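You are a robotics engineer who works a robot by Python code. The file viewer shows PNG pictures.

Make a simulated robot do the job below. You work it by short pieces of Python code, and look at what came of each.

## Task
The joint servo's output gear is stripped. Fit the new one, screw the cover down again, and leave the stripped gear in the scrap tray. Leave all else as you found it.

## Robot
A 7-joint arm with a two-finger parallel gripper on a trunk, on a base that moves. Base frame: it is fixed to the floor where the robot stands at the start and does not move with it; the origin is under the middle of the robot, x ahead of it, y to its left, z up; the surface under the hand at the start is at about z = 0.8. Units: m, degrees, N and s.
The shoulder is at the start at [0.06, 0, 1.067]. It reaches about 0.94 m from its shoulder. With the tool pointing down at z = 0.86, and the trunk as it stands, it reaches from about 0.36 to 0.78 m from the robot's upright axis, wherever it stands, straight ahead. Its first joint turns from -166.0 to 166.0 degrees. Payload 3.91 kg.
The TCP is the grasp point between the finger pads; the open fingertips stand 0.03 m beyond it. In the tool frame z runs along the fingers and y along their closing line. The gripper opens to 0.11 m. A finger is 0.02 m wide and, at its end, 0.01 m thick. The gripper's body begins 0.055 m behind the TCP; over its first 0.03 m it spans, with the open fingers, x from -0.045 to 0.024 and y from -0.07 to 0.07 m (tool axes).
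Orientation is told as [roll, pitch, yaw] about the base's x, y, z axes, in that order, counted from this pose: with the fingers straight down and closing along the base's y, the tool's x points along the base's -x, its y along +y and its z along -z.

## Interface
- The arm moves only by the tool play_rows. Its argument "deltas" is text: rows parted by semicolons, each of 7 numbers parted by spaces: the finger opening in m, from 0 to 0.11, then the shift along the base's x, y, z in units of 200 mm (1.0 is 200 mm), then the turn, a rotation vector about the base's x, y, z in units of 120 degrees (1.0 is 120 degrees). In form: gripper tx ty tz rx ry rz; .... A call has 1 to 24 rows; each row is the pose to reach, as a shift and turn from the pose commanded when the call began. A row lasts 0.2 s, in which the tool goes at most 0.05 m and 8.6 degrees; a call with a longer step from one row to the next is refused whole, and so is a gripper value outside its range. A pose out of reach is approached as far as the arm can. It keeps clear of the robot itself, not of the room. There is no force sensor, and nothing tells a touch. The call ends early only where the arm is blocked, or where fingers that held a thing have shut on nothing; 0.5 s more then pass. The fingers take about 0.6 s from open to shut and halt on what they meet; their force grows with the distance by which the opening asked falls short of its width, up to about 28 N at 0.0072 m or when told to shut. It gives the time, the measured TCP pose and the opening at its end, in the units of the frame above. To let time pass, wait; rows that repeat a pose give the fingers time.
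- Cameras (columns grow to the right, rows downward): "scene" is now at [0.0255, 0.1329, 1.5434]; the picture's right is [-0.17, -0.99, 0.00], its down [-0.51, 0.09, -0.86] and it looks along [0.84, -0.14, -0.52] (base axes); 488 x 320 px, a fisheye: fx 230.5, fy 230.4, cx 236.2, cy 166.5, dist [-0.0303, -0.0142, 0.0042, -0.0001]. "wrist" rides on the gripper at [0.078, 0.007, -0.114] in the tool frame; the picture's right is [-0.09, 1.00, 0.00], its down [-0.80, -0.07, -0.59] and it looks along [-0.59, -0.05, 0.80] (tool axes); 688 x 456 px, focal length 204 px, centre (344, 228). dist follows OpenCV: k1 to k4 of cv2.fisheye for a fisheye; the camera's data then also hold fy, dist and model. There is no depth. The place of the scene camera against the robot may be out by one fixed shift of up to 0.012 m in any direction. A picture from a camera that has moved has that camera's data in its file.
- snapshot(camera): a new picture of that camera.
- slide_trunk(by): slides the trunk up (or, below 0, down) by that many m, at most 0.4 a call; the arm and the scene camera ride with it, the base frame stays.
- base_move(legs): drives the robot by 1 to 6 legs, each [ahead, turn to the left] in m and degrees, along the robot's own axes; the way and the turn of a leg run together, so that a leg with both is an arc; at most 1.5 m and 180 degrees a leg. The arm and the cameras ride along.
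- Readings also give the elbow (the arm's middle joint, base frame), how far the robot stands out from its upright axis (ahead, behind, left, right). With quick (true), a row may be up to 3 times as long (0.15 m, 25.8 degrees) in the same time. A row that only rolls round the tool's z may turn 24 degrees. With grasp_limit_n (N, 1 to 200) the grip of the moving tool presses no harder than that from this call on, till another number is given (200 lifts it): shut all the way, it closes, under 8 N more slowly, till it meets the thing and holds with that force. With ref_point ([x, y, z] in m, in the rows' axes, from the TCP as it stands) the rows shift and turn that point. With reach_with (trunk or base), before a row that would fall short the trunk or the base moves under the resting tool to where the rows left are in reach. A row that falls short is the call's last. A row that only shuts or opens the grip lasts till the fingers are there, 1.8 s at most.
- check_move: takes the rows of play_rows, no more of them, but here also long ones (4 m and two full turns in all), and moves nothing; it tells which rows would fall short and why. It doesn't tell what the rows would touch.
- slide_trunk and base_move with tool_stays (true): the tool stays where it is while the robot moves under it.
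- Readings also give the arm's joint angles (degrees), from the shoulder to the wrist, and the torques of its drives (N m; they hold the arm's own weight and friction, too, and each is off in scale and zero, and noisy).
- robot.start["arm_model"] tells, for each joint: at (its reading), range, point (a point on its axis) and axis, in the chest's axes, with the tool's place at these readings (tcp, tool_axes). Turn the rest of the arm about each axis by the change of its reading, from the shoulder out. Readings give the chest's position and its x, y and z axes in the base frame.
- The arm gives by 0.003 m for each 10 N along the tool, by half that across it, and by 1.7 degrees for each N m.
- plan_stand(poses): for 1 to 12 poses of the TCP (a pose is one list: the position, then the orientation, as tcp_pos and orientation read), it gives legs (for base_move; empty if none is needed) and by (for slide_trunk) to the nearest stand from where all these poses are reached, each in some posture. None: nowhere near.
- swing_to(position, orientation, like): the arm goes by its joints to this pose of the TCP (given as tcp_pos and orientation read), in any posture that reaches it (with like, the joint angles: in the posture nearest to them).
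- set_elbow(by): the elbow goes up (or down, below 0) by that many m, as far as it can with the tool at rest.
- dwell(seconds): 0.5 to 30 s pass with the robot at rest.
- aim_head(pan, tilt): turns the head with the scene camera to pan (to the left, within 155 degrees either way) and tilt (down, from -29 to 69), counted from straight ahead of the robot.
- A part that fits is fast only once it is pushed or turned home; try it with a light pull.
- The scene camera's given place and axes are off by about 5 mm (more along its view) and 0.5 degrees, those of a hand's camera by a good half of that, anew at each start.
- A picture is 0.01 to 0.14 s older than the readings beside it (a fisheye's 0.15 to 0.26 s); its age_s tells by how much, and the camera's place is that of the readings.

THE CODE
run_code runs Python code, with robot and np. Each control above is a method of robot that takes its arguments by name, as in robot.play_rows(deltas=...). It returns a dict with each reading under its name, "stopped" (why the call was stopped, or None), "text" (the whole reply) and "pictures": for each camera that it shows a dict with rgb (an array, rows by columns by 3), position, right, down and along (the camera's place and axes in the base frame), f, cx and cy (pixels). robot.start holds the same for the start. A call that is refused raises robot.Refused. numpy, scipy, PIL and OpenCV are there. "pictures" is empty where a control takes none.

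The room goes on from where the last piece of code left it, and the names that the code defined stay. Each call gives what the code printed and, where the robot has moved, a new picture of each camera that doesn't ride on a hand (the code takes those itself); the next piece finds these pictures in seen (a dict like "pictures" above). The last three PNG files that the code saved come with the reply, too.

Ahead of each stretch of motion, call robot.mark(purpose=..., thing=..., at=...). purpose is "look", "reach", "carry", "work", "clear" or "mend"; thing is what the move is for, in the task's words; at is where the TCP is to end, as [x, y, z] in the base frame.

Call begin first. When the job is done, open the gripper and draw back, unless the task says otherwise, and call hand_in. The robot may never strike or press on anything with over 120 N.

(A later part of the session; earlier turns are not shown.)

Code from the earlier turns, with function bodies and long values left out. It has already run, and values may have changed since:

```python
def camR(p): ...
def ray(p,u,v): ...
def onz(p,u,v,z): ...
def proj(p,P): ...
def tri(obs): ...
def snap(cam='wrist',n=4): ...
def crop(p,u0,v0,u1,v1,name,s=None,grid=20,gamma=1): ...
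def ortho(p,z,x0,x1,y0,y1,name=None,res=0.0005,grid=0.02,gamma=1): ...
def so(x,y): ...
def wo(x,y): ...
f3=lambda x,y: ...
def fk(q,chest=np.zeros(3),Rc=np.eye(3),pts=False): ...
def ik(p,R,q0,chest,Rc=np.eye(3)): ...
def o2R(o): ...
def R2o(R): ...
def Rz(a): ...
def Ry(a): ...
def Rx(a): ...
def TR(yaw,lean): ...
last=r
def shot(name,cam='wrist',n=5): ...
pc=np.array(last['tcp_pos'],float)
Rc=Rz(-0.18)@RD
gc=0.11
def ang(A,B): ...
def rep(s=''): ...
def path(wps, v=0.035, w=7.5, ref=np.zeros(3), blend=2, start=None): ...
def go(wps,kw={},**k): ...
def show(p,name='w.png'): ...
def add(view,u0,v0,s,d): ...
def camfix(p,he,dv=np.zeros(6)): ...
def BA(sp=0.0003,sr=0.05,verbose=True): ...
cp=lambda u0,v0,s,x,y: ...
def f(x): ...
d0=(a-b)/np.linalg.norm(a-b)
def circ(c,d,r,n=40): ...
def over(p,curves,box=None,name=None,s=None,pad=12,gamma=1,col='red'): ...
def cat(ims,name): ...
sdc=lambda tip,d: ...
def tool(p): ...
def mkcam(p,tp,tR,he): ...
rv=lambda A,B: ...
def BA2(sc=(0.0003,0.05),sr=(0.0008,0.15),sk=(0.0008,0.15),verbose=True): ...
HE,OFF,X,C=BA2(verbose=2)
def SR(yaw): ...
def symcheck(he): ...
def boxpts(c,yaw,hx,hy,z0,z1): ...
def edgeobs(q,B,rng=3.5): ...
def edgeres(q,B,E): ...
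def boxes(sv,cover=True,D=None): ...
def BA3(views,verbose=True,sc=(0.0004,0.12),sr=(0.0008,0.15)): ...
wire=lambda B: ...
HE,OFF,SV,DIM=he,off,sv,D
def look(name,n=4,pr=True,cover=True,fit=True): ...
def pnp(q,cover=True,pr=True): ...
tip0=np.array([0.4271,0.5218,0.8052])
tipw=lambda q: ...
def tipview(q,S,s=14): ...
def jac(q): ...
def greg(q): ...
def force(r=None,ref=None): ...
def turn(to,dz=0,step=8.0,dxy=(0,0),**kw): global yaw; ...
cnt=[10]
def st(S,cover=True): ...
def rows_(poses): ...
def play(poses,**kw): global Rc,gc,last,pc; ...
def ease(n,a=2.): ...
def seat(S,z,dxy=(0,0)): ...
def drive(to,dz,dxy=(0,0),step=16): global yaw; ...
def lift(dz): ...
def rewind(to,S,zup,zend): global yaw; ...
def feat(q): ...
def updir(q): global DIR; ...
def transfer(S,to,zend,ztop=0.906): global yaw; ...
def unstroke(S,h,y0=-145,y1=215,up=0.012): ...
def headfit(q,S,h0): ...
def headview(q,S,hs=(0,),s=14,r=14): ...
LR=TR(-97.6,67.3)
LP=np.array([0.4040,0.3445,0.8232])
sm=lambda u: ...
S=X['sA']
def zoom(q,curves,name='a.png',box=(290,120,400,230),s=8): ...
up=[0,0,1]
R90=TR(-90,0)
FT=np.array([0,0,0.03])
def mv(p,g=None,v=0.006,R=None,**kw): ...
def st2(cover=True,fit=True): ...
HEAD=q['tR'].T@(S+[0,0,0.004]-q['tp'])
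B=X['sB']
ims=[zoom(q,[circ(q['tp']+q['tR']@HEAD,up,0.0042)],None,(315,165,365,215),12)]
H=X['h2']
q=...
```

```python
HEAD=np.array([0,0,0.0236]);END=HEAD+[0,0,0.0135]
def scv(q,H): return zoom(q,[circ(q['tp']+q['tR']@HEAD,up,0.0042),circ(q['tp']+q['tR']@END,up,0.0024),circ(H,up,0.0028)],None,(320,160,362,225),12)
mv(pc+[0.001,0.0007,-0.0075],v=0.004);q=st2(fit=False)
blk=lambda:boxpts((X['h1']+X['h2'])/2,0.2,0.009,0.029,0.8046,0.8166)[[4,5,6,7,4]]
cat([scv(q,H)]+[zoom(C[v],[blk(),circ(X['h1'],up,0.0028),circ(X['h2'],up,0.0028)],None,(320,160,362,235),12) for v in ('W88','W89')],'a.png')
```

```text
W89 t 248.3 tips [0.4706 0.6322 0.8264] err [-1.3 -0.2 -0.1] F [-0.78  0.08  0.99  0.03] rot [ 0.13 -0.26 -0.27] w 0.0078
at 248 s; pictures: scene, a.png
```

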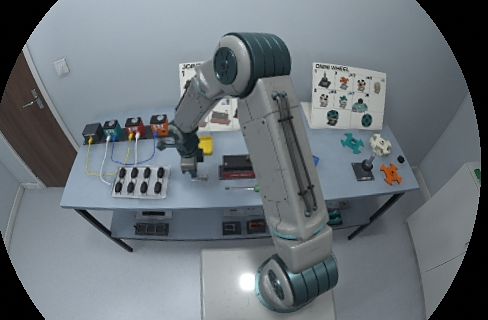

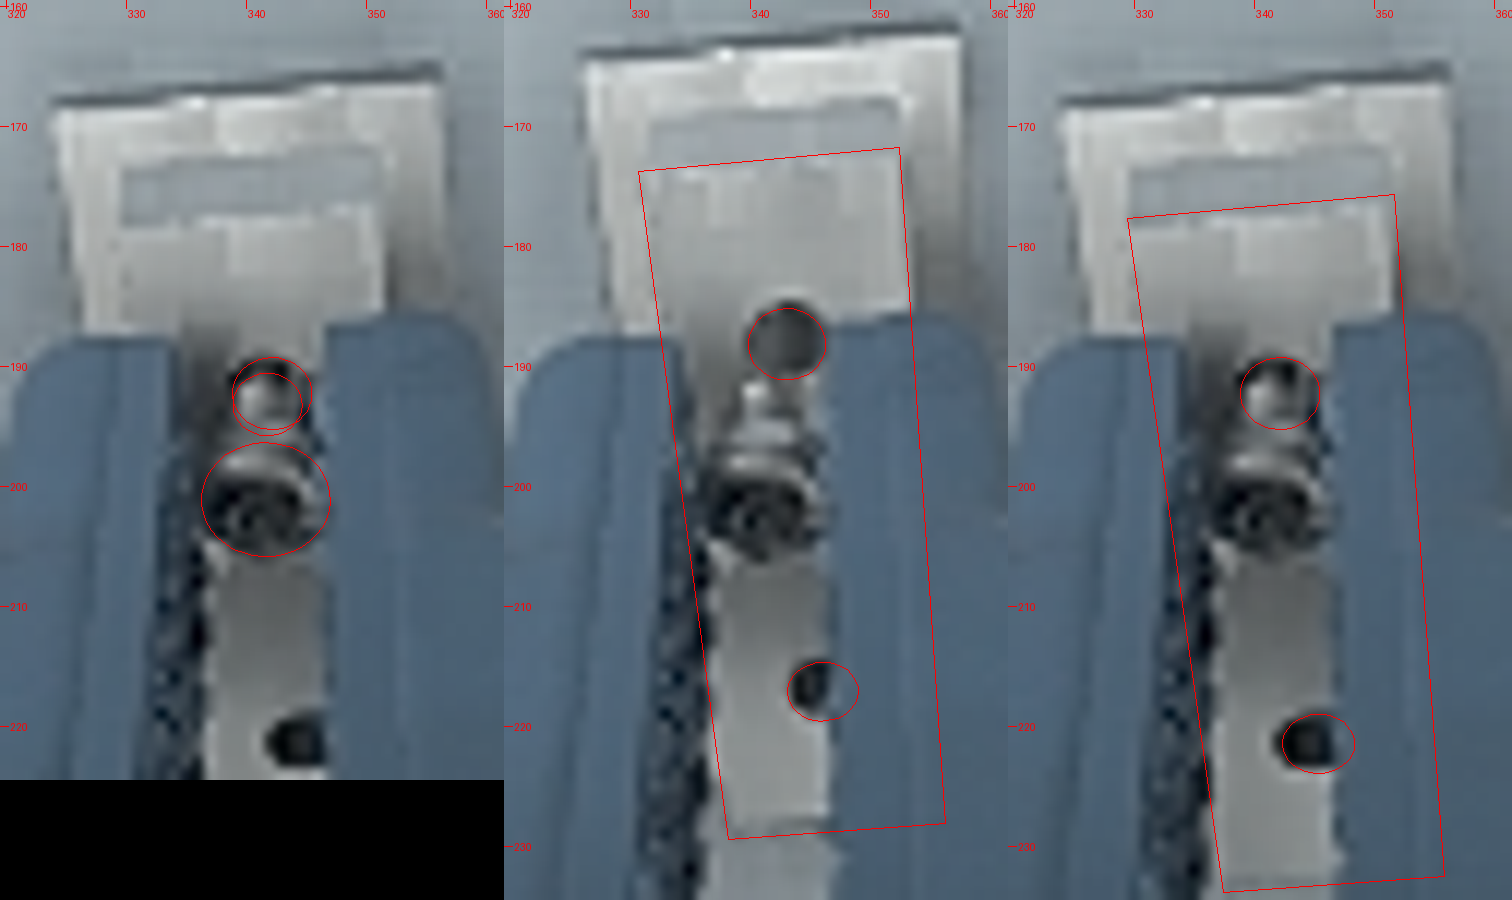

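```python
mv(pc+[0,0,-0.0045],v=0.002);q=st2(fit=False);ims=[scv(q,H)]
if q['F'][2]<3.5:
    mv(pc+[0,0,-0.0037],v=0.002);q=st2(fit=False);ims.append(scv(q,H))
cat(ims,'a.png');print(pc)
```

```text
W90 t 249.4 tips [0.4715 0.6326 0.8214] err [-0.4  0.2 -0.6] F [-0.68  0.13  1.04  0.05] rot [ 0.17 -0.24 -0.21] w 0.0078
W91 t 250.3 tips [0.4705 0.632  0.8171] err [-1.4 -0.4 -1.2] F [-0.27  0.35  0.91  0.02] rot [ 0.1  -0.21 -0.29] w 0.0078
[0.4719 0.6324 0.8483]
at 250 s; pictures: scene, a.png
```

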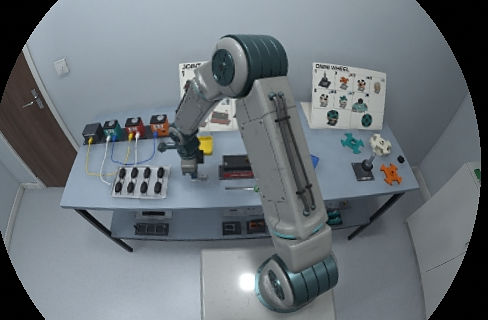

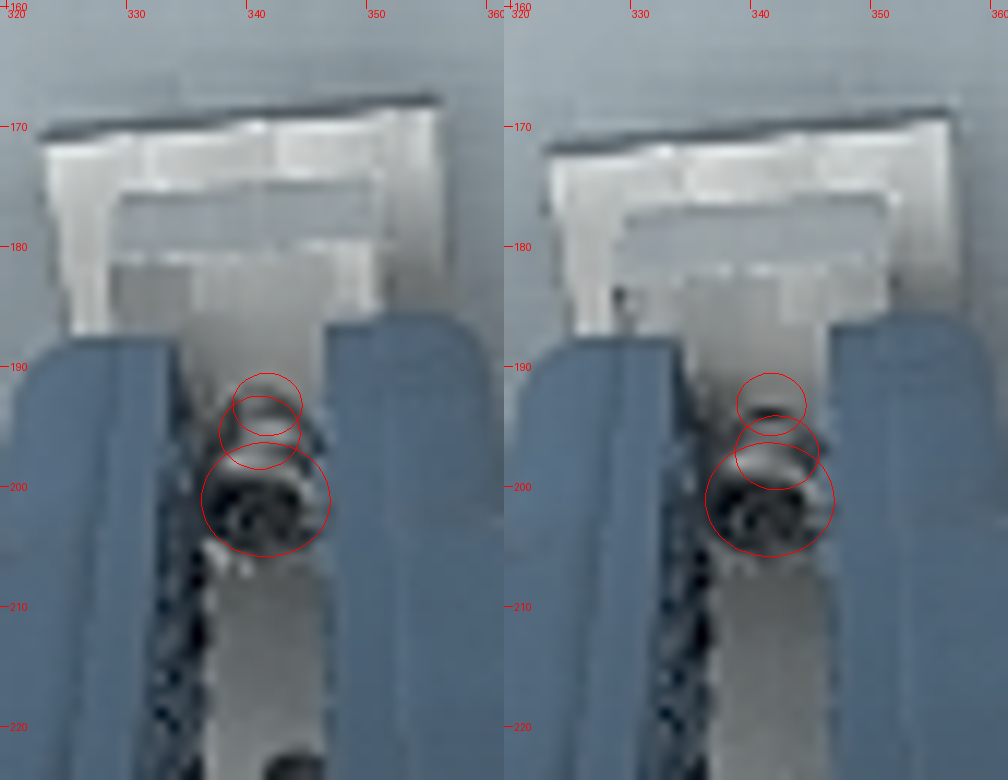

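```python
PARK2=pc.copy();S=X['sB']
robot.mark(purpose='clear',thing='right cover screw',at=list(pc))
play([(pc,Rc,0.02)]);q=st2(fit=False);ims=[scv(q,H)]
robot.mark(purpose='reach',thing='left cover screw',at=[S[0],S[1],0.9025])
T=np.array([S[0]+0.0008,S[1]+0.0005,0.9025])
play(path([(pc+[0,-0.002,0.04],R90,0.02,0.025),([0.473,0.58,0.928],R90,0.02),(T+[0,0.002,0.024],R90,0.02,0.025),(T+[0,0,0.011],R90,0.019,0.008)]))
q=st2();show(q);ims.append(zoom(q,[circ(S+[0,0,0.004],up,0.0042),circ(q['tp']+q['tR']@FT,up,0.001)],None,(320,160,362,225),12));ims.append(headview(q,H,(0.0035,),s=16,r=18))
cat(ims,'a.png')
```

```text
W92 t 250.9 tips [0.4706 0.6321 0.817 ] err [-1.3 -0.3 -1.3] F [-0.29  0.17  1.05  0.01] rot [ 0.04 -0.16 -0.19] w 0.0201
W93 t 253.3 tips [0.4766 0.5168 0.8831] err [ 0.4 -0.7 -0.4] F [-0.27  0.38 -0.02  0.05] rot [ 0.09 -0.15 -0.14] w 0.0201
at 253 s; pictures: scene, w.png, a.png
```

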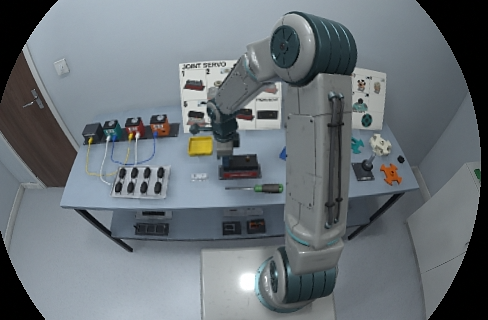

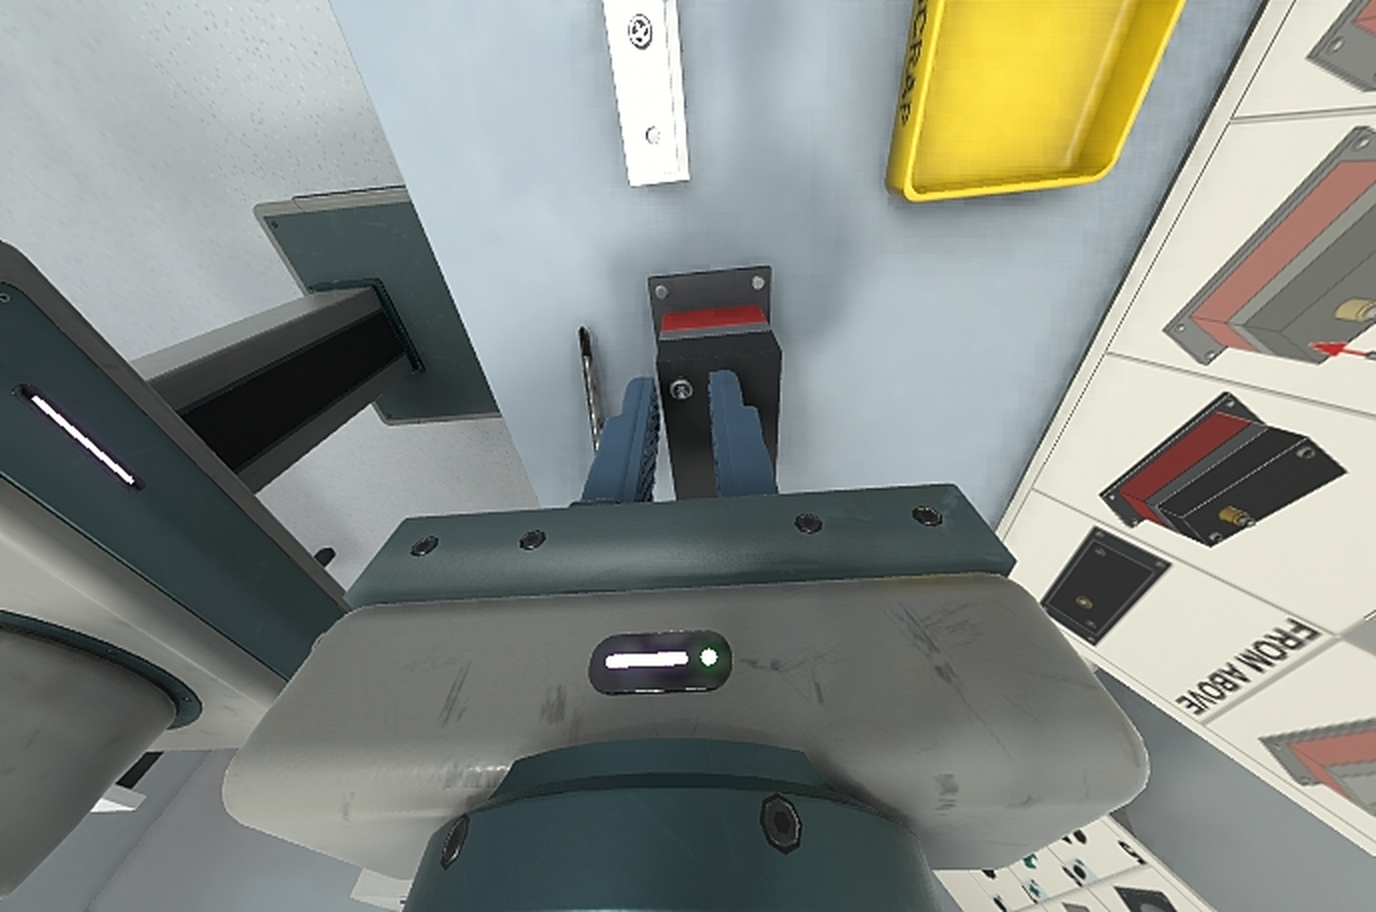

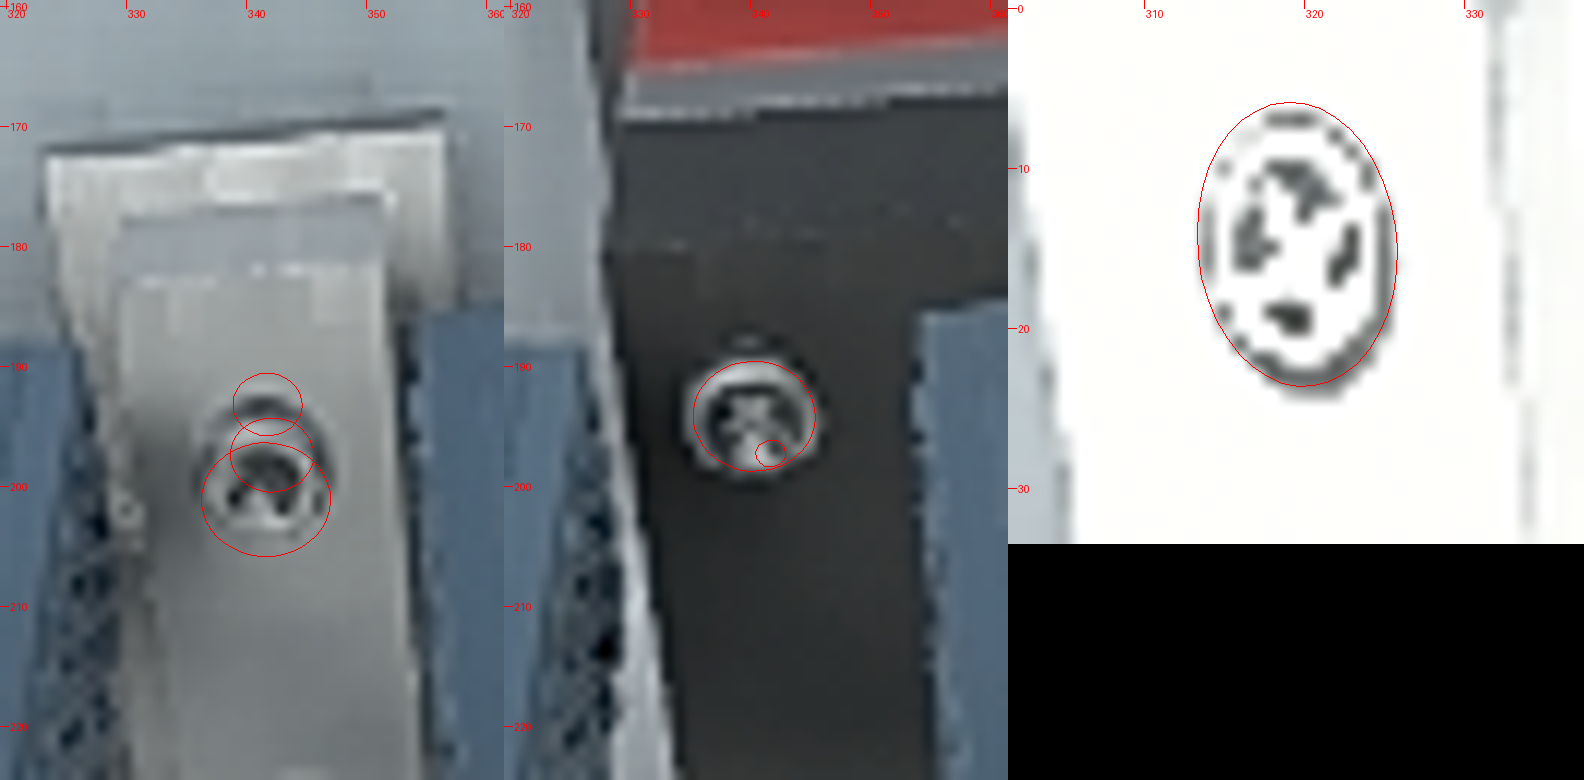

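```python
mv(T+[-0.001,0,0],0.017);q=st2();ims=[scv(q,S+[0,0,-0.0034])]
play([(pc,Rc,0)]);q=st2();ims.append(scv(q,S+[0,0,-0.0034]));PB=pc.copy()
robot.mark(purpose='work',thing='left cover screw',at=list(pc+[0,0,0.02]))
mv(pc+[0,0,0.005],v=0.002);q=st2();ims.append(scv(q,S+[0,0,-0.0034]))
cat(ims,'a.png')
H=X['h1']
if last['width']>0.006 and q['F'][2]>-3:
    robot.mark(purpose='carry',thing='left cover screw to the screw block',at=[H[0],H[1],0.848])
    T=PARK2+X['h1']-X['h2']+[-0.0001,0.0002,0]
    play(path([(pc+[0,0,0.005],R90,0,0.004),(pc+[0,0.002,0.018],R90,0,0.012),([0.473,0.575,0.92],R90,0,0.025),(T+[0,0,0.04],R90,0,0.022),(T+[0,0,0.0095],R90,0,0.011)]))
    q=st2();cat([scv(q,H),scv(C['W89'],X['h2'])],'b.png')
```

```text
W94 t 254.2 tips [0.4754 0.5174 0.8716] err [ 0.2 -0.  -0.9] F [-0.51  0.27  1.39  0.02] rot [ 0.06 -0.15 -0.2 ] w 0.0172
W95 t 255.2 tips [0.4755 0.5173 0.8714] err [ 0.3 -0.1 -1.1] F [-0.27  0.51  0.77  0.  ] rot [ 0.07 -0.15 -0.19] w 0.0084
W96 t 256.2 tips [0.4755 0.5176 0.8763] err [ 0.2  0.1 -1.2] F [ 0.32  0.02 -0.42  0.01] rot [ 0.13 -0.15 -0.12] w 0.0084
W97 t 258.6 tips [0.4718 0.6024 0.8269] err [-0.2 -0.  -0.9] F [-0.69  0.06  0.73  0.03] rot [ 0.11 -0.08 -0.25] w 0.0084
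at 259 s; pictures: scene, a.png, b.png
```

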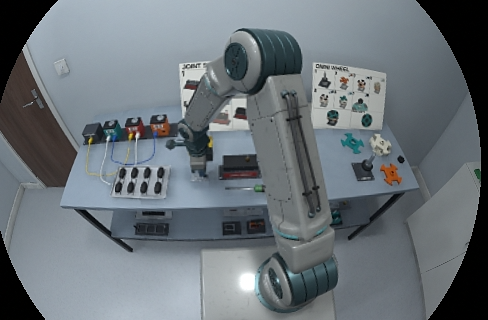

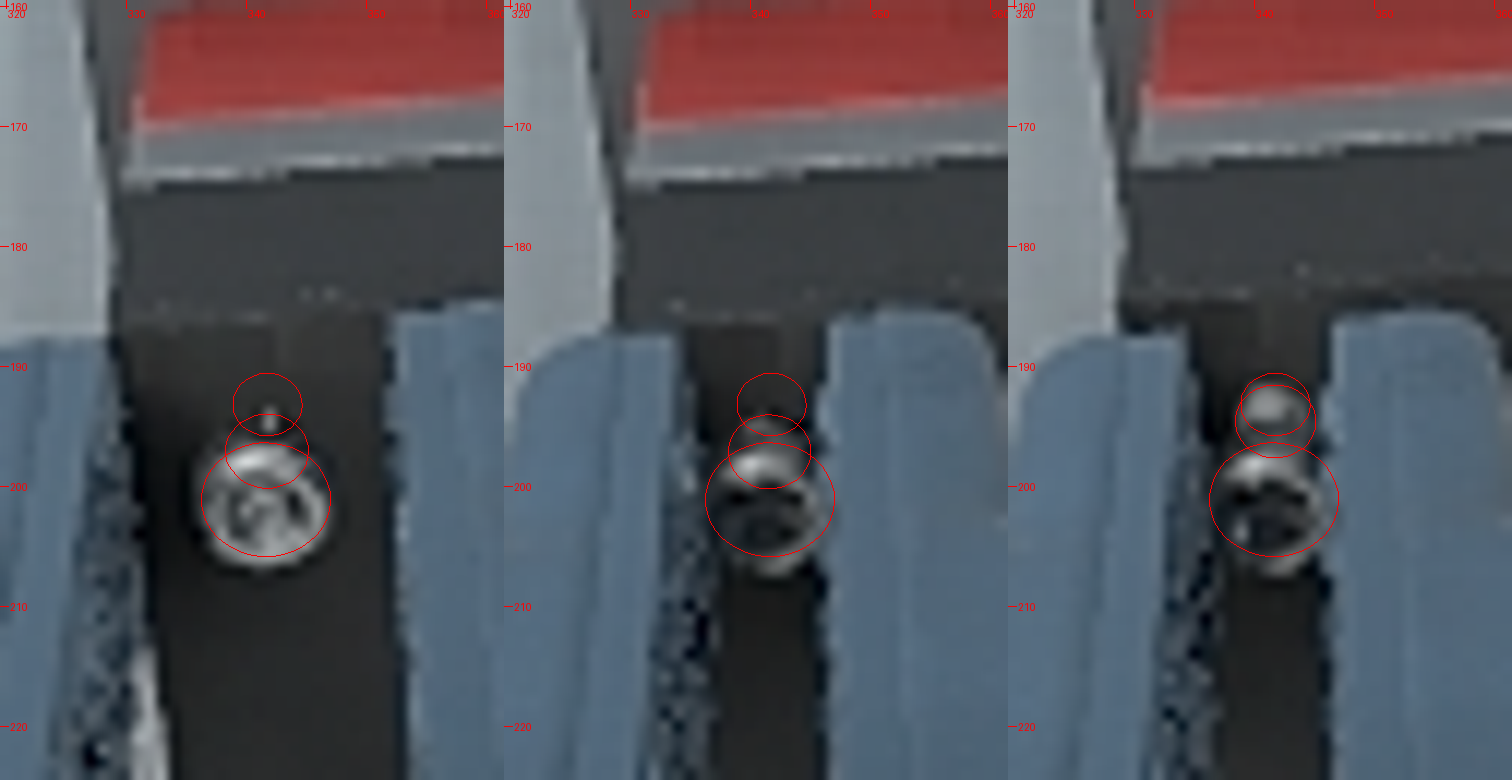

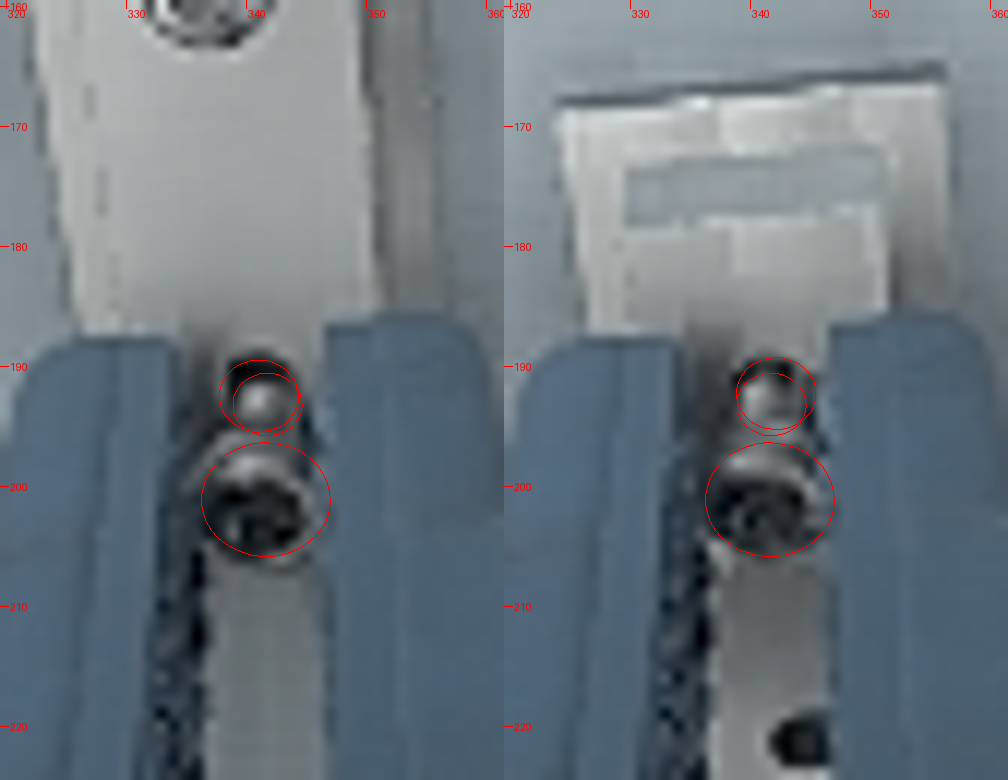

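```python
for z in (0.84,0.844,0.846,0.848,0.85): print(z,onz(C['W5'],*cp(349,0,5,305,617),z))
play(path([(pc+[-0.0004,0.0003,-0.001],Rc,0,0.001),(pc+[-0.0004,0.0003,-0.0055],Rc,0,0.002)],blend=1));q=st2(fit=False);ims=[scv(q,H)]
assert q['F'][2]<3.5
mv(pc+[0,0,-0.004],v=0.002);q=st2(fit=False);ims.append(scv(q,H));PARK1=pc.copy()
cat(ims,'a.png')
```

```text
0.84 [0.4695 0.4142 0.84  ]
0.844 [0.4669 0.4087 0.844 ]
0.846 [0.4656 0.406  0.846 ]
0.848 [0.4642 0.4032 0.848 ]
0.85 [0.4629 0.4005 0.85  ]
W98 t 259.8 tips [0.4716 0.6028 0.8217] err [ 0.1  0.1 -0.6] F [-0.8   0.11  0.75  0.03] rot [ 0.11 -0.12 -0.21] w 0.0084
W99 t 261.1 tips [0.4731 0.603  0.8168] err [ 1.5  0.3 -1.5] F [-0.77  0.65  1.   -0.03] rot [ 0.09 -0.11 -0.18] w 0.0084
at 261 s; pictures: scene, a.png
```

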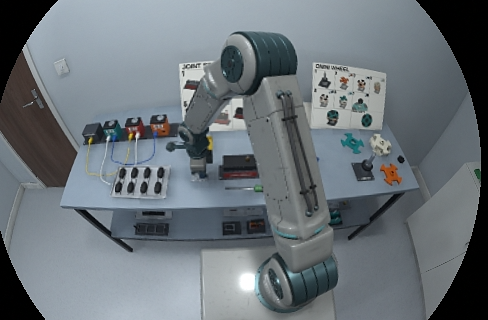

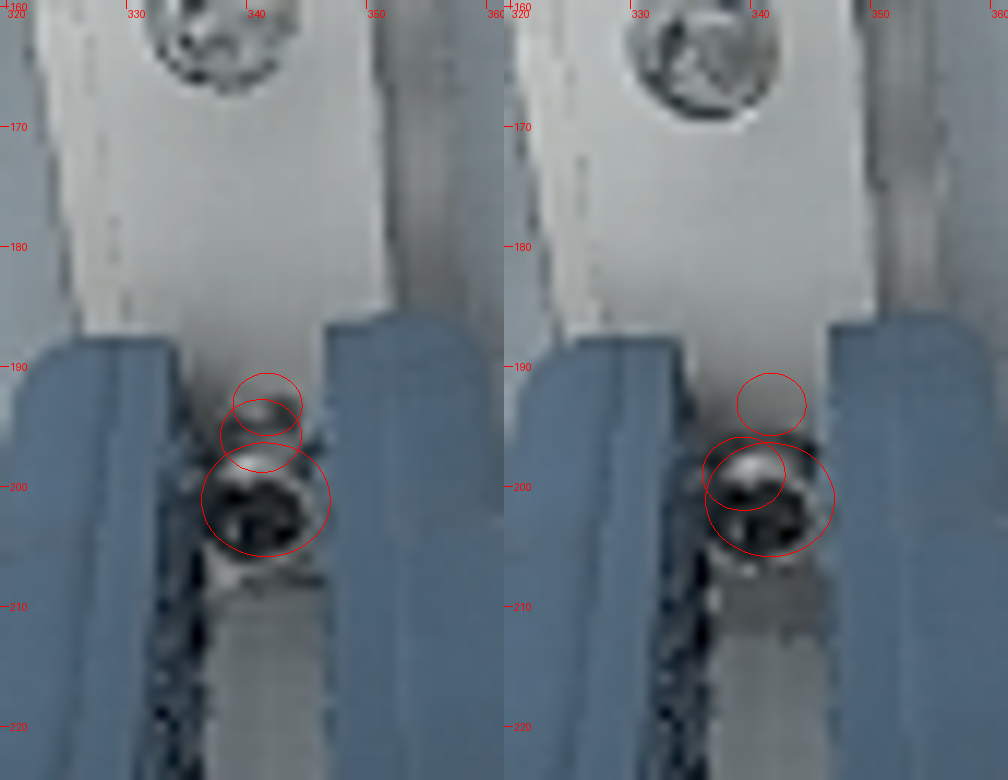

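```python
DIM[5]=0.0245
robot.mark(purpose='clear',thing='left cover screw',at=list(pc))
play([(pc,Rc,0.02)]);q=st2(fit=False);ims=[scv(q,H)]
RCV=TR(-90+SV[2]+0.18,0);T=np.array([SV[0]+0.0001,SV[1]+0.0003,0.882])
robot.mark(purpose='reach',thing='cover',at=list(T))
play(path([(pc+[0,-0.002,0.04],R90,0.03,0.025),([0.478,0.56,0.925],RCV,0.06),(T+[0,0.004,0.036],RCV,0.07,0.028),(T+[0,0,0.012],RCV,0.068,0.014),(T,RCV,0.064,0.008)]))
q=st2();show(q);ims.append(over(q,wire(boxes(SV)),box=(280,90,420,250),s=5));cat(ims,'a.png')
```

```text
W100 t 261.7 tips [0.4731 0.6026 0.8165] err [ 1.5 -0.1 -1.8] F [-0.29  0.24  0.66  0.02] rot [ 0.03 -0.06 -0.18] w 0.0202
W101 t 264.4 tips [0.492  0.4662 0.8512] err [ 0.2 -0.7 -0.8] F [-0.56  0.77  0.87  0.02] rot [ 0.   -0.11 -0.05] w 0.0653
at 264 s; pictures: scene, w.png, a.png
```

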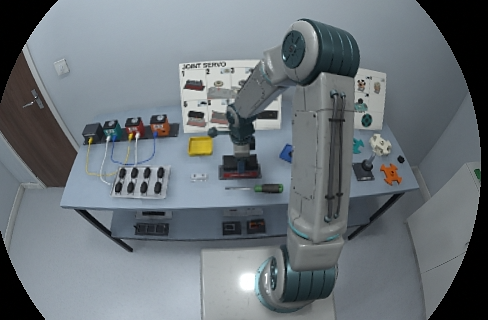

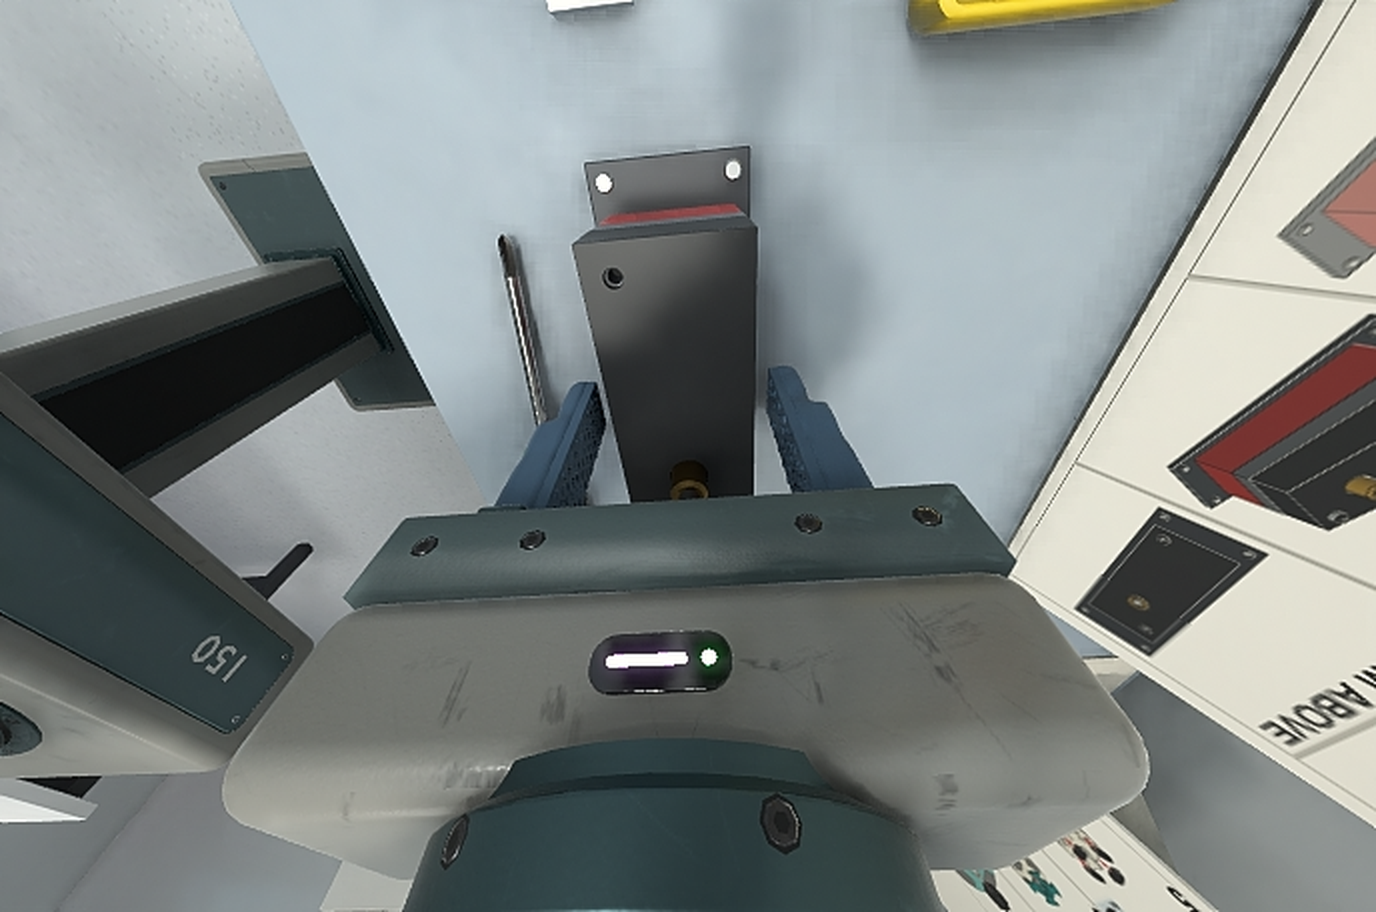

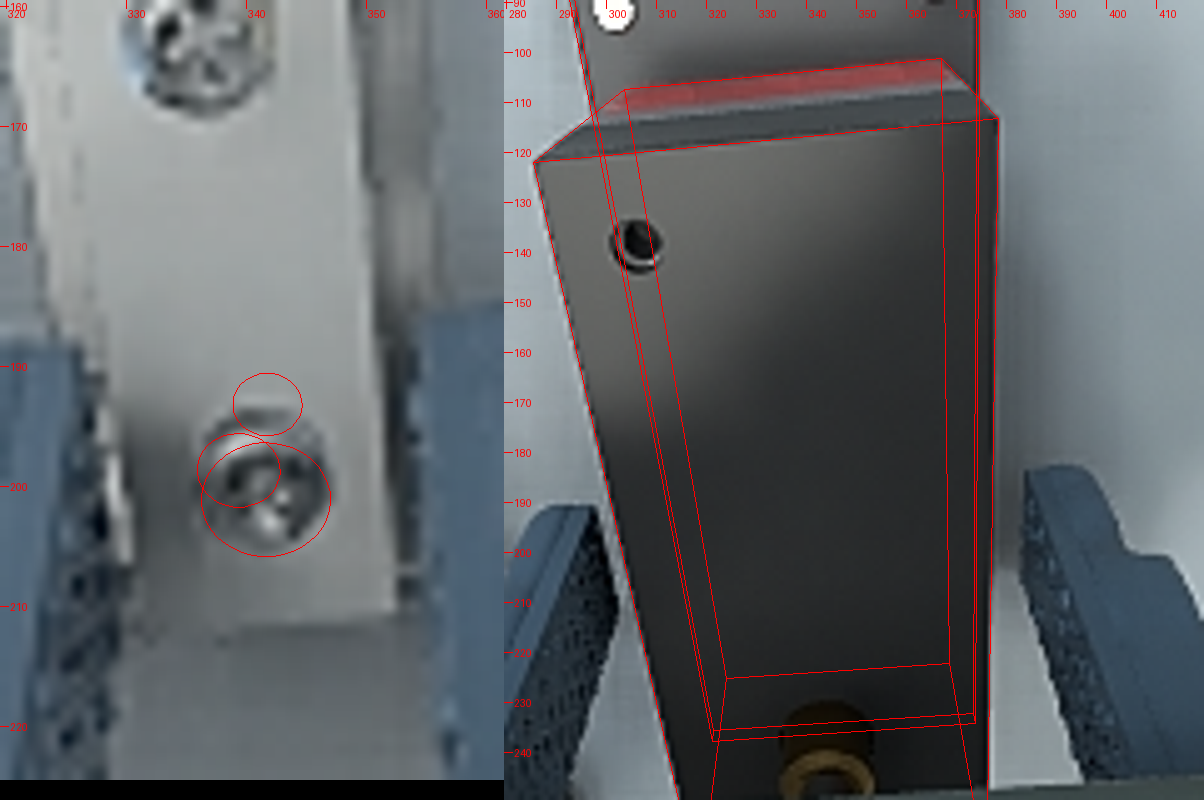

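```python
play([(pc,Rc,0)],grasp_limit_n=18);q=st2();COV0=q;PCV=pc.copy()
robot.mark(purpose='work',thing='cover',at=list(pc+[0,0,0.055]))
mv(pc+[0,0,0.003],v=0.002);q=st2(fit=False)
if q['F'][2]>-5:
    play(path([(pc+[0,0,0.022],Rc,0,0.005),(pc+[0,0,0.055],Rc,0,0.011)]));q=st2(fit=False)
show(q);S9=shot('S9','scene',8);over(S9,[],box=(180,110,310,200),name='a.png',gamma=0.7)
```

```text
W102 t 265.4 tips [0.4919 0.4661 0.8507] err [ 0.1 -0.8 -1.3] F [-0.37  0.03  0.45 -0.02] rot [-0.   -0.04 -0.02] w 0.0516
W103 t 266.2 tips [0.4916 0.4675 0.854 ] err [-0.2  0.5 -1. ] F [ 0.1  -1.1  -1.28 -0.  ] rot [ 0.01 -0.1  -0.15] w 0.0516
W104 t 268.3 tips [0.4914 0.468  0.9086] err [-0.3  1.1 -1.4] F [ 0.42 -0.01 -1.63 -0.03] rot [ 0.02 -0.16 -0.01] w 0.0516
a.png (180, 110, 310, 200) 10
at 268 s; pictures: scene, w.png, a.png
```

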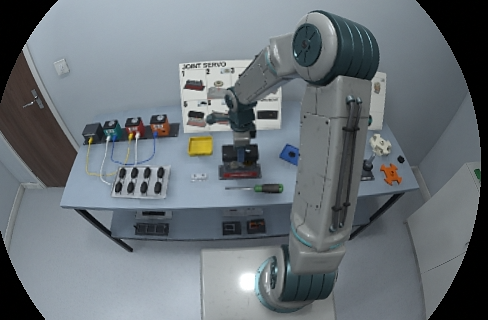

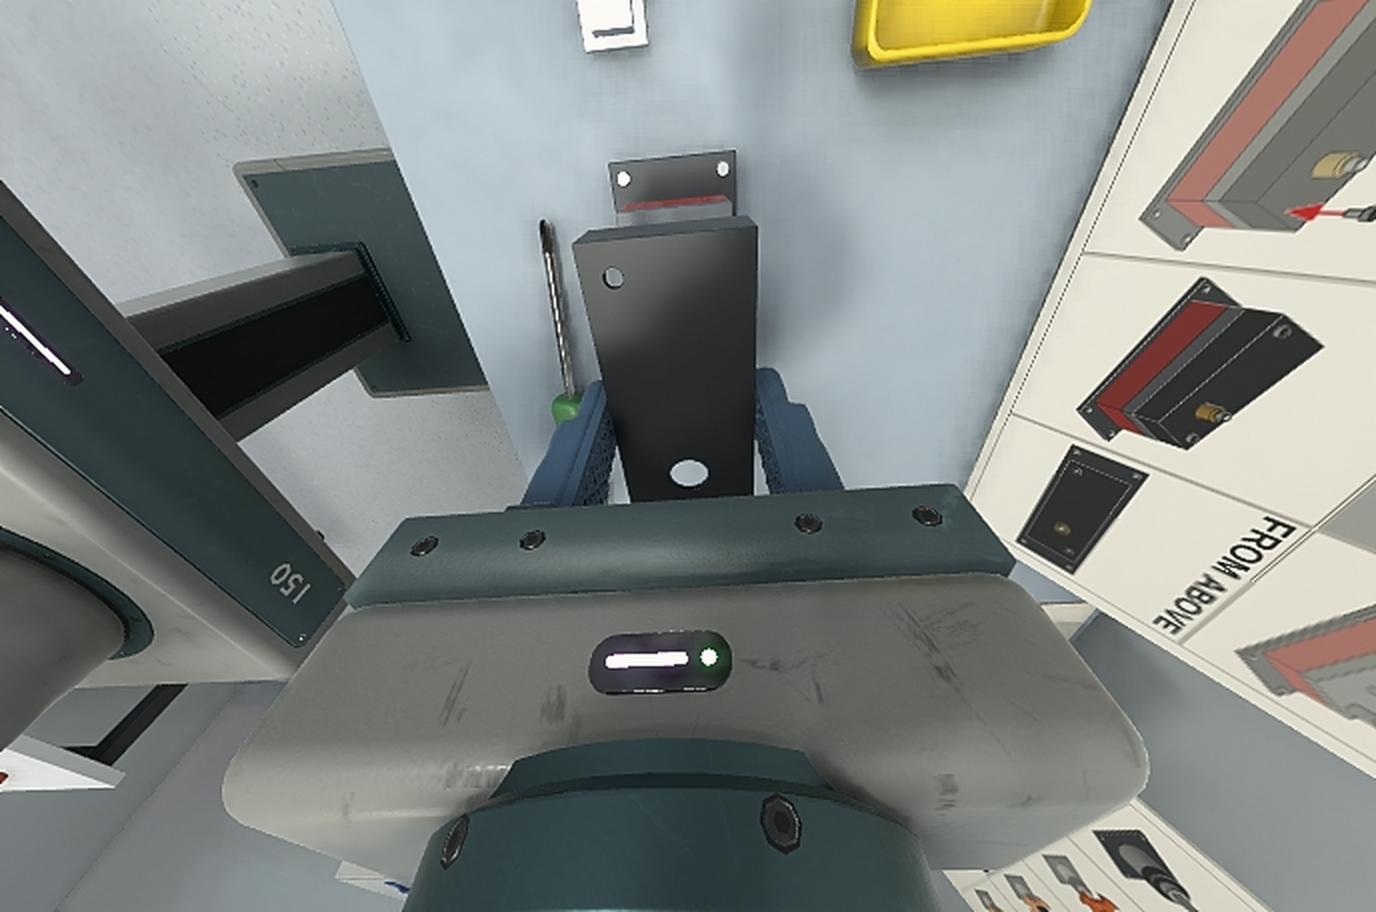

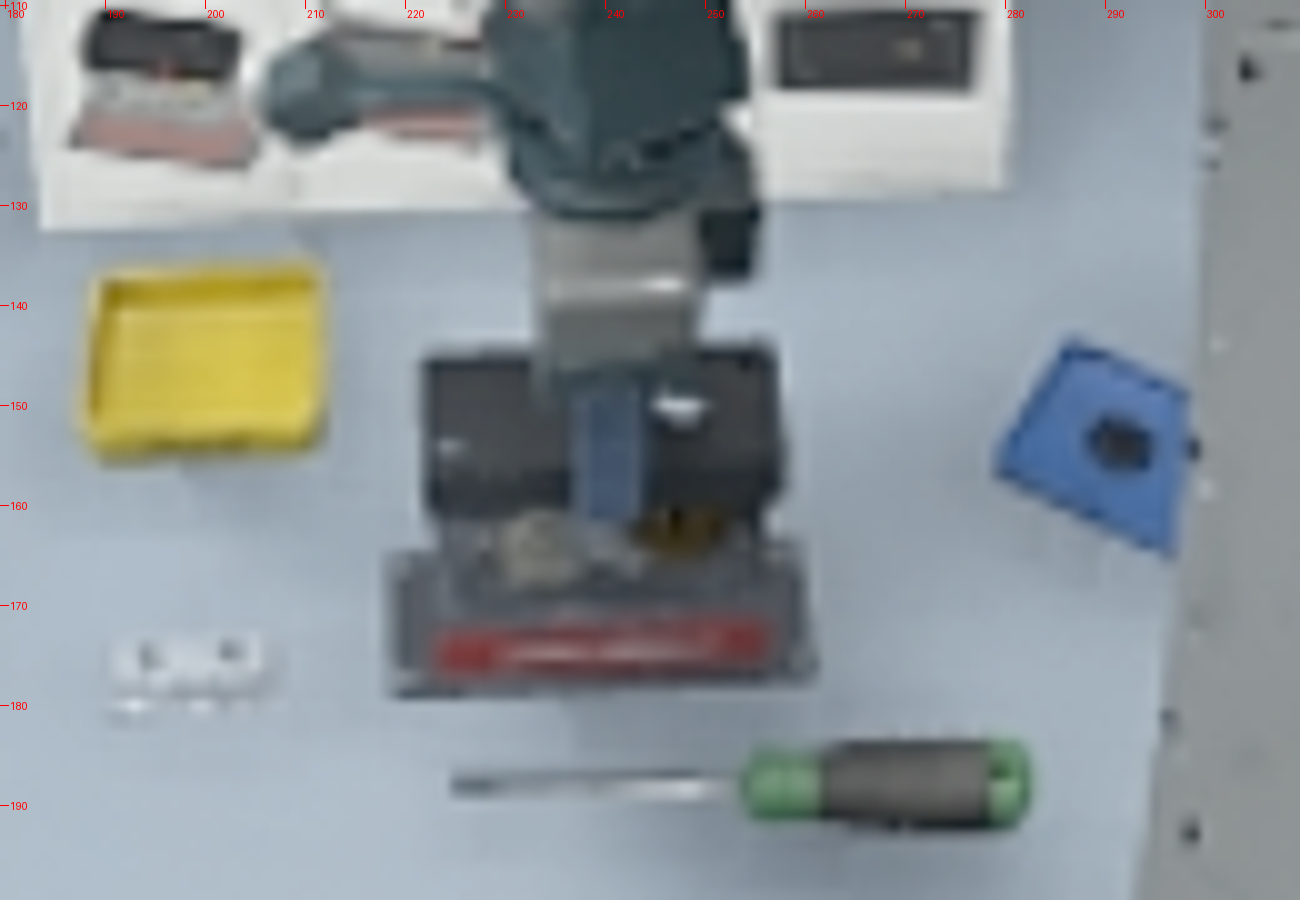

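```python
PCT=np.array([0.598,PCV[1],0.8367])
robot.mark(purpose='carry',thing='cover to the bench',at=list(PCT))
play(path([([0.58,PCV[1],0.94],Rc,0,0.028),(PCT+[0,0,0.06],Rc,0,0.025),(PCT+[0,0,0.012],Rc,0,0.018),(PCT,Rc,0,0.005)]))
q=st2(cover=False);show(q);GV1=q
over(q,wire(boxes(SV,False)),name='a.png',gamma=0.7)
```

```text
W105 t 271.1 tips [0.5981 0.4661 0.8055] err [ 0.1 -0.8 -1.2] F [ 0.01  0.23  0.1  -0.02] rot [ 0.02 -0.11 -0.03] w 0.0516
a.png (55, 76, 290, 305) 4
at 271 s; pictures: scene, w.png, a.png
```

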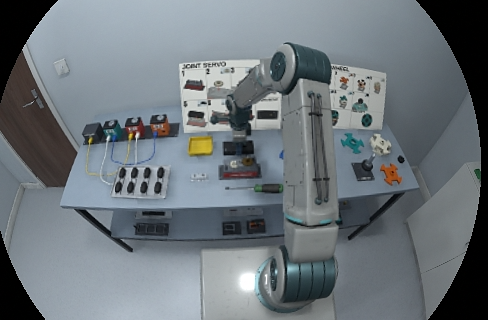

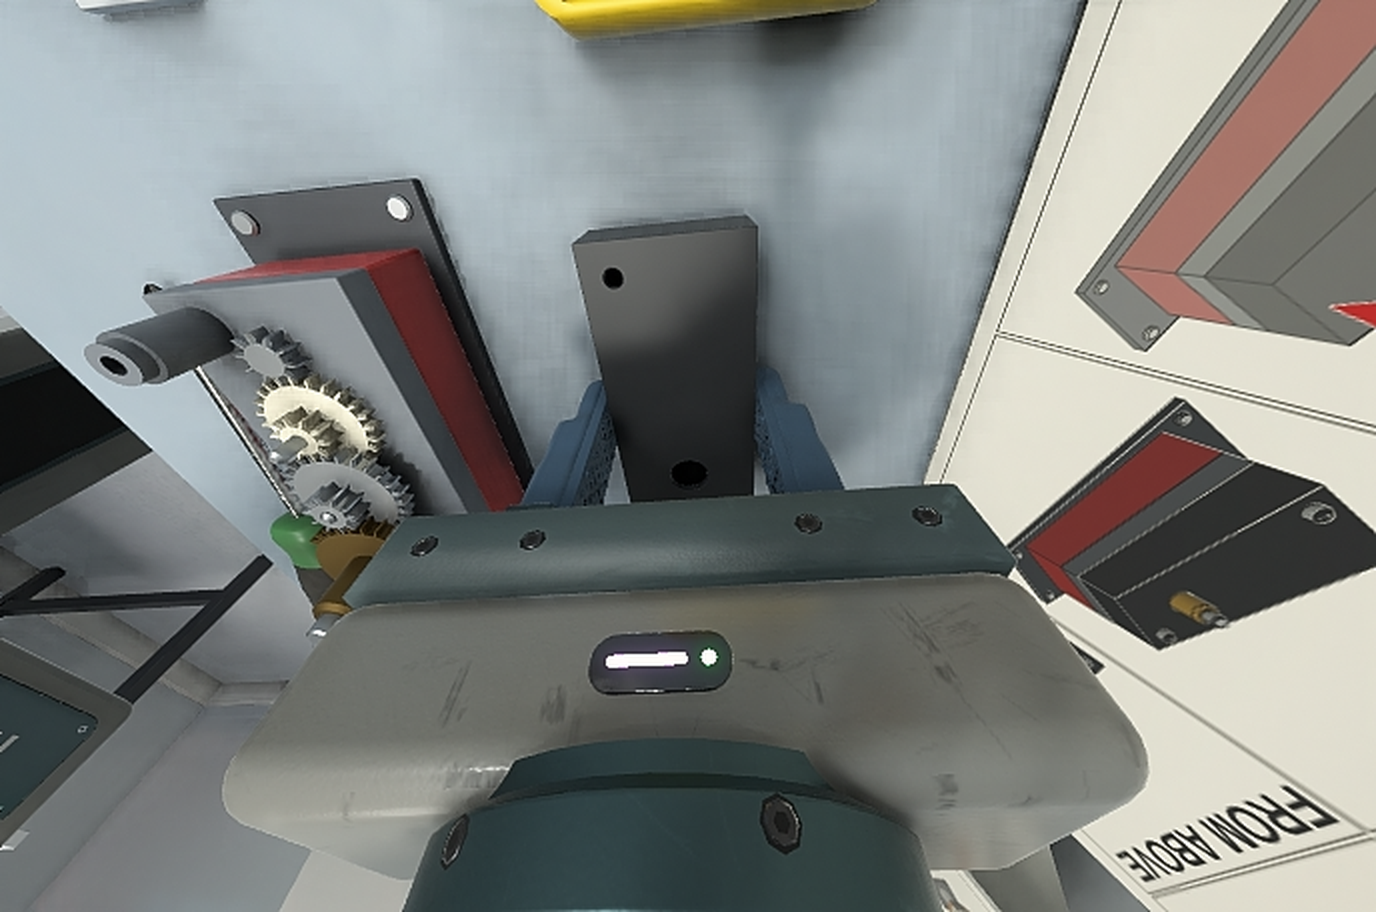

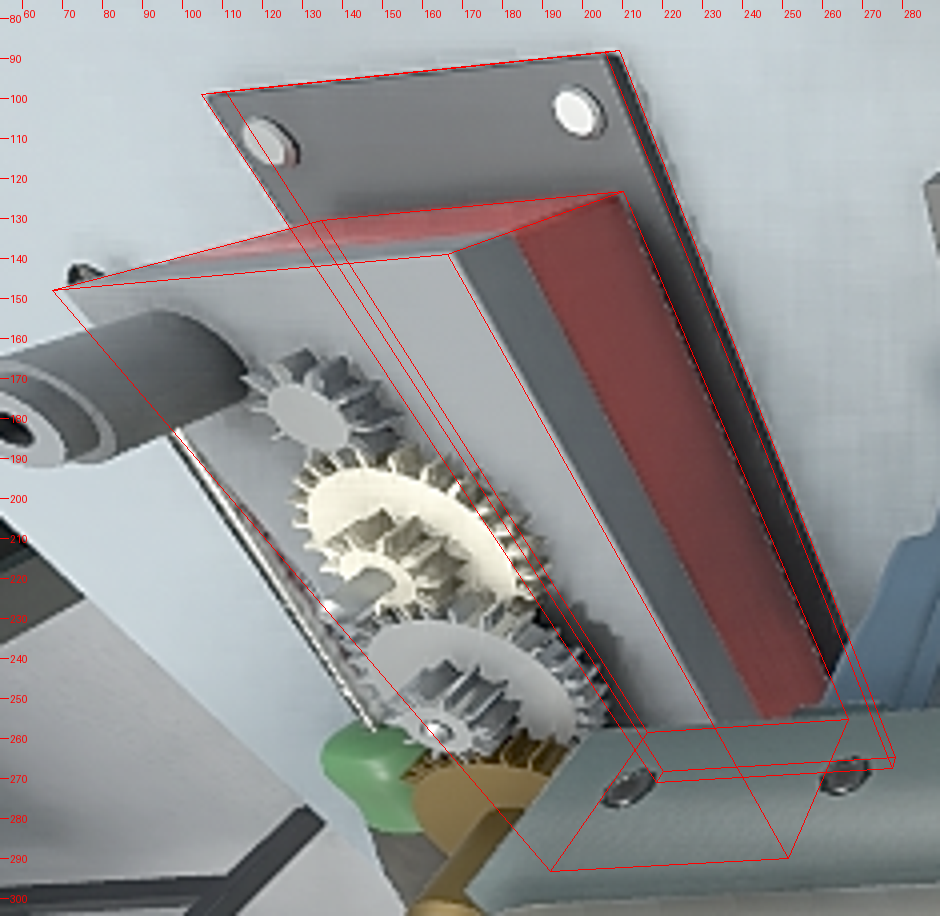

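```python
robot.mark(purpose='clear',thing='cover',at=list(pc))
play([(pc+[0,0,-0.0003],Rc,0.056),(pc+[0,0,-0.0003],Rc,0.066)]);q=st2(cover=False);COV1=q
G=X['sh'].copy();T=np.array([G[0]+0.0002,G[1]+0.0005,0.925])
robot.mark(purpose='reach',thing='stripped gear',at=[T[0],T[1],0.90])
play(path([(pc+[0,0,0.04],Rc,0.066,0.022),([0.575,0.46,0.93],R90,0.045,0.026),(T+[0.004,0,0.008],R90,0.03,0.026),(T,R90,0.03,0.008)]))
q=st2(cover=False);show(q);GV2=q
over(q,[circ(G,up,0.004)],box=(285,75,400,215),name='a.png',gamma=0.7)
```

```text
W106 t 272.1 tips [0.5979 0.4664 0.8054] err [-0.1 -0.6 -1. ] F [-0.09  0.1   0.73 -0.01] rot [ 0.01 -0.11 -0.03] w 0.0656
W107 t 274.5 tips [0.4917 0.4415 0.8948] err [-0.1  0.1 -0.2] F [ 0.32 -0.07  0.34 -0.  ] rot [-0.03 -0.21 -0.13] w 0.0317
a.png (285, 75, 400, 215) 7
at 274 s; pictures: scene, w.png, a.png
```

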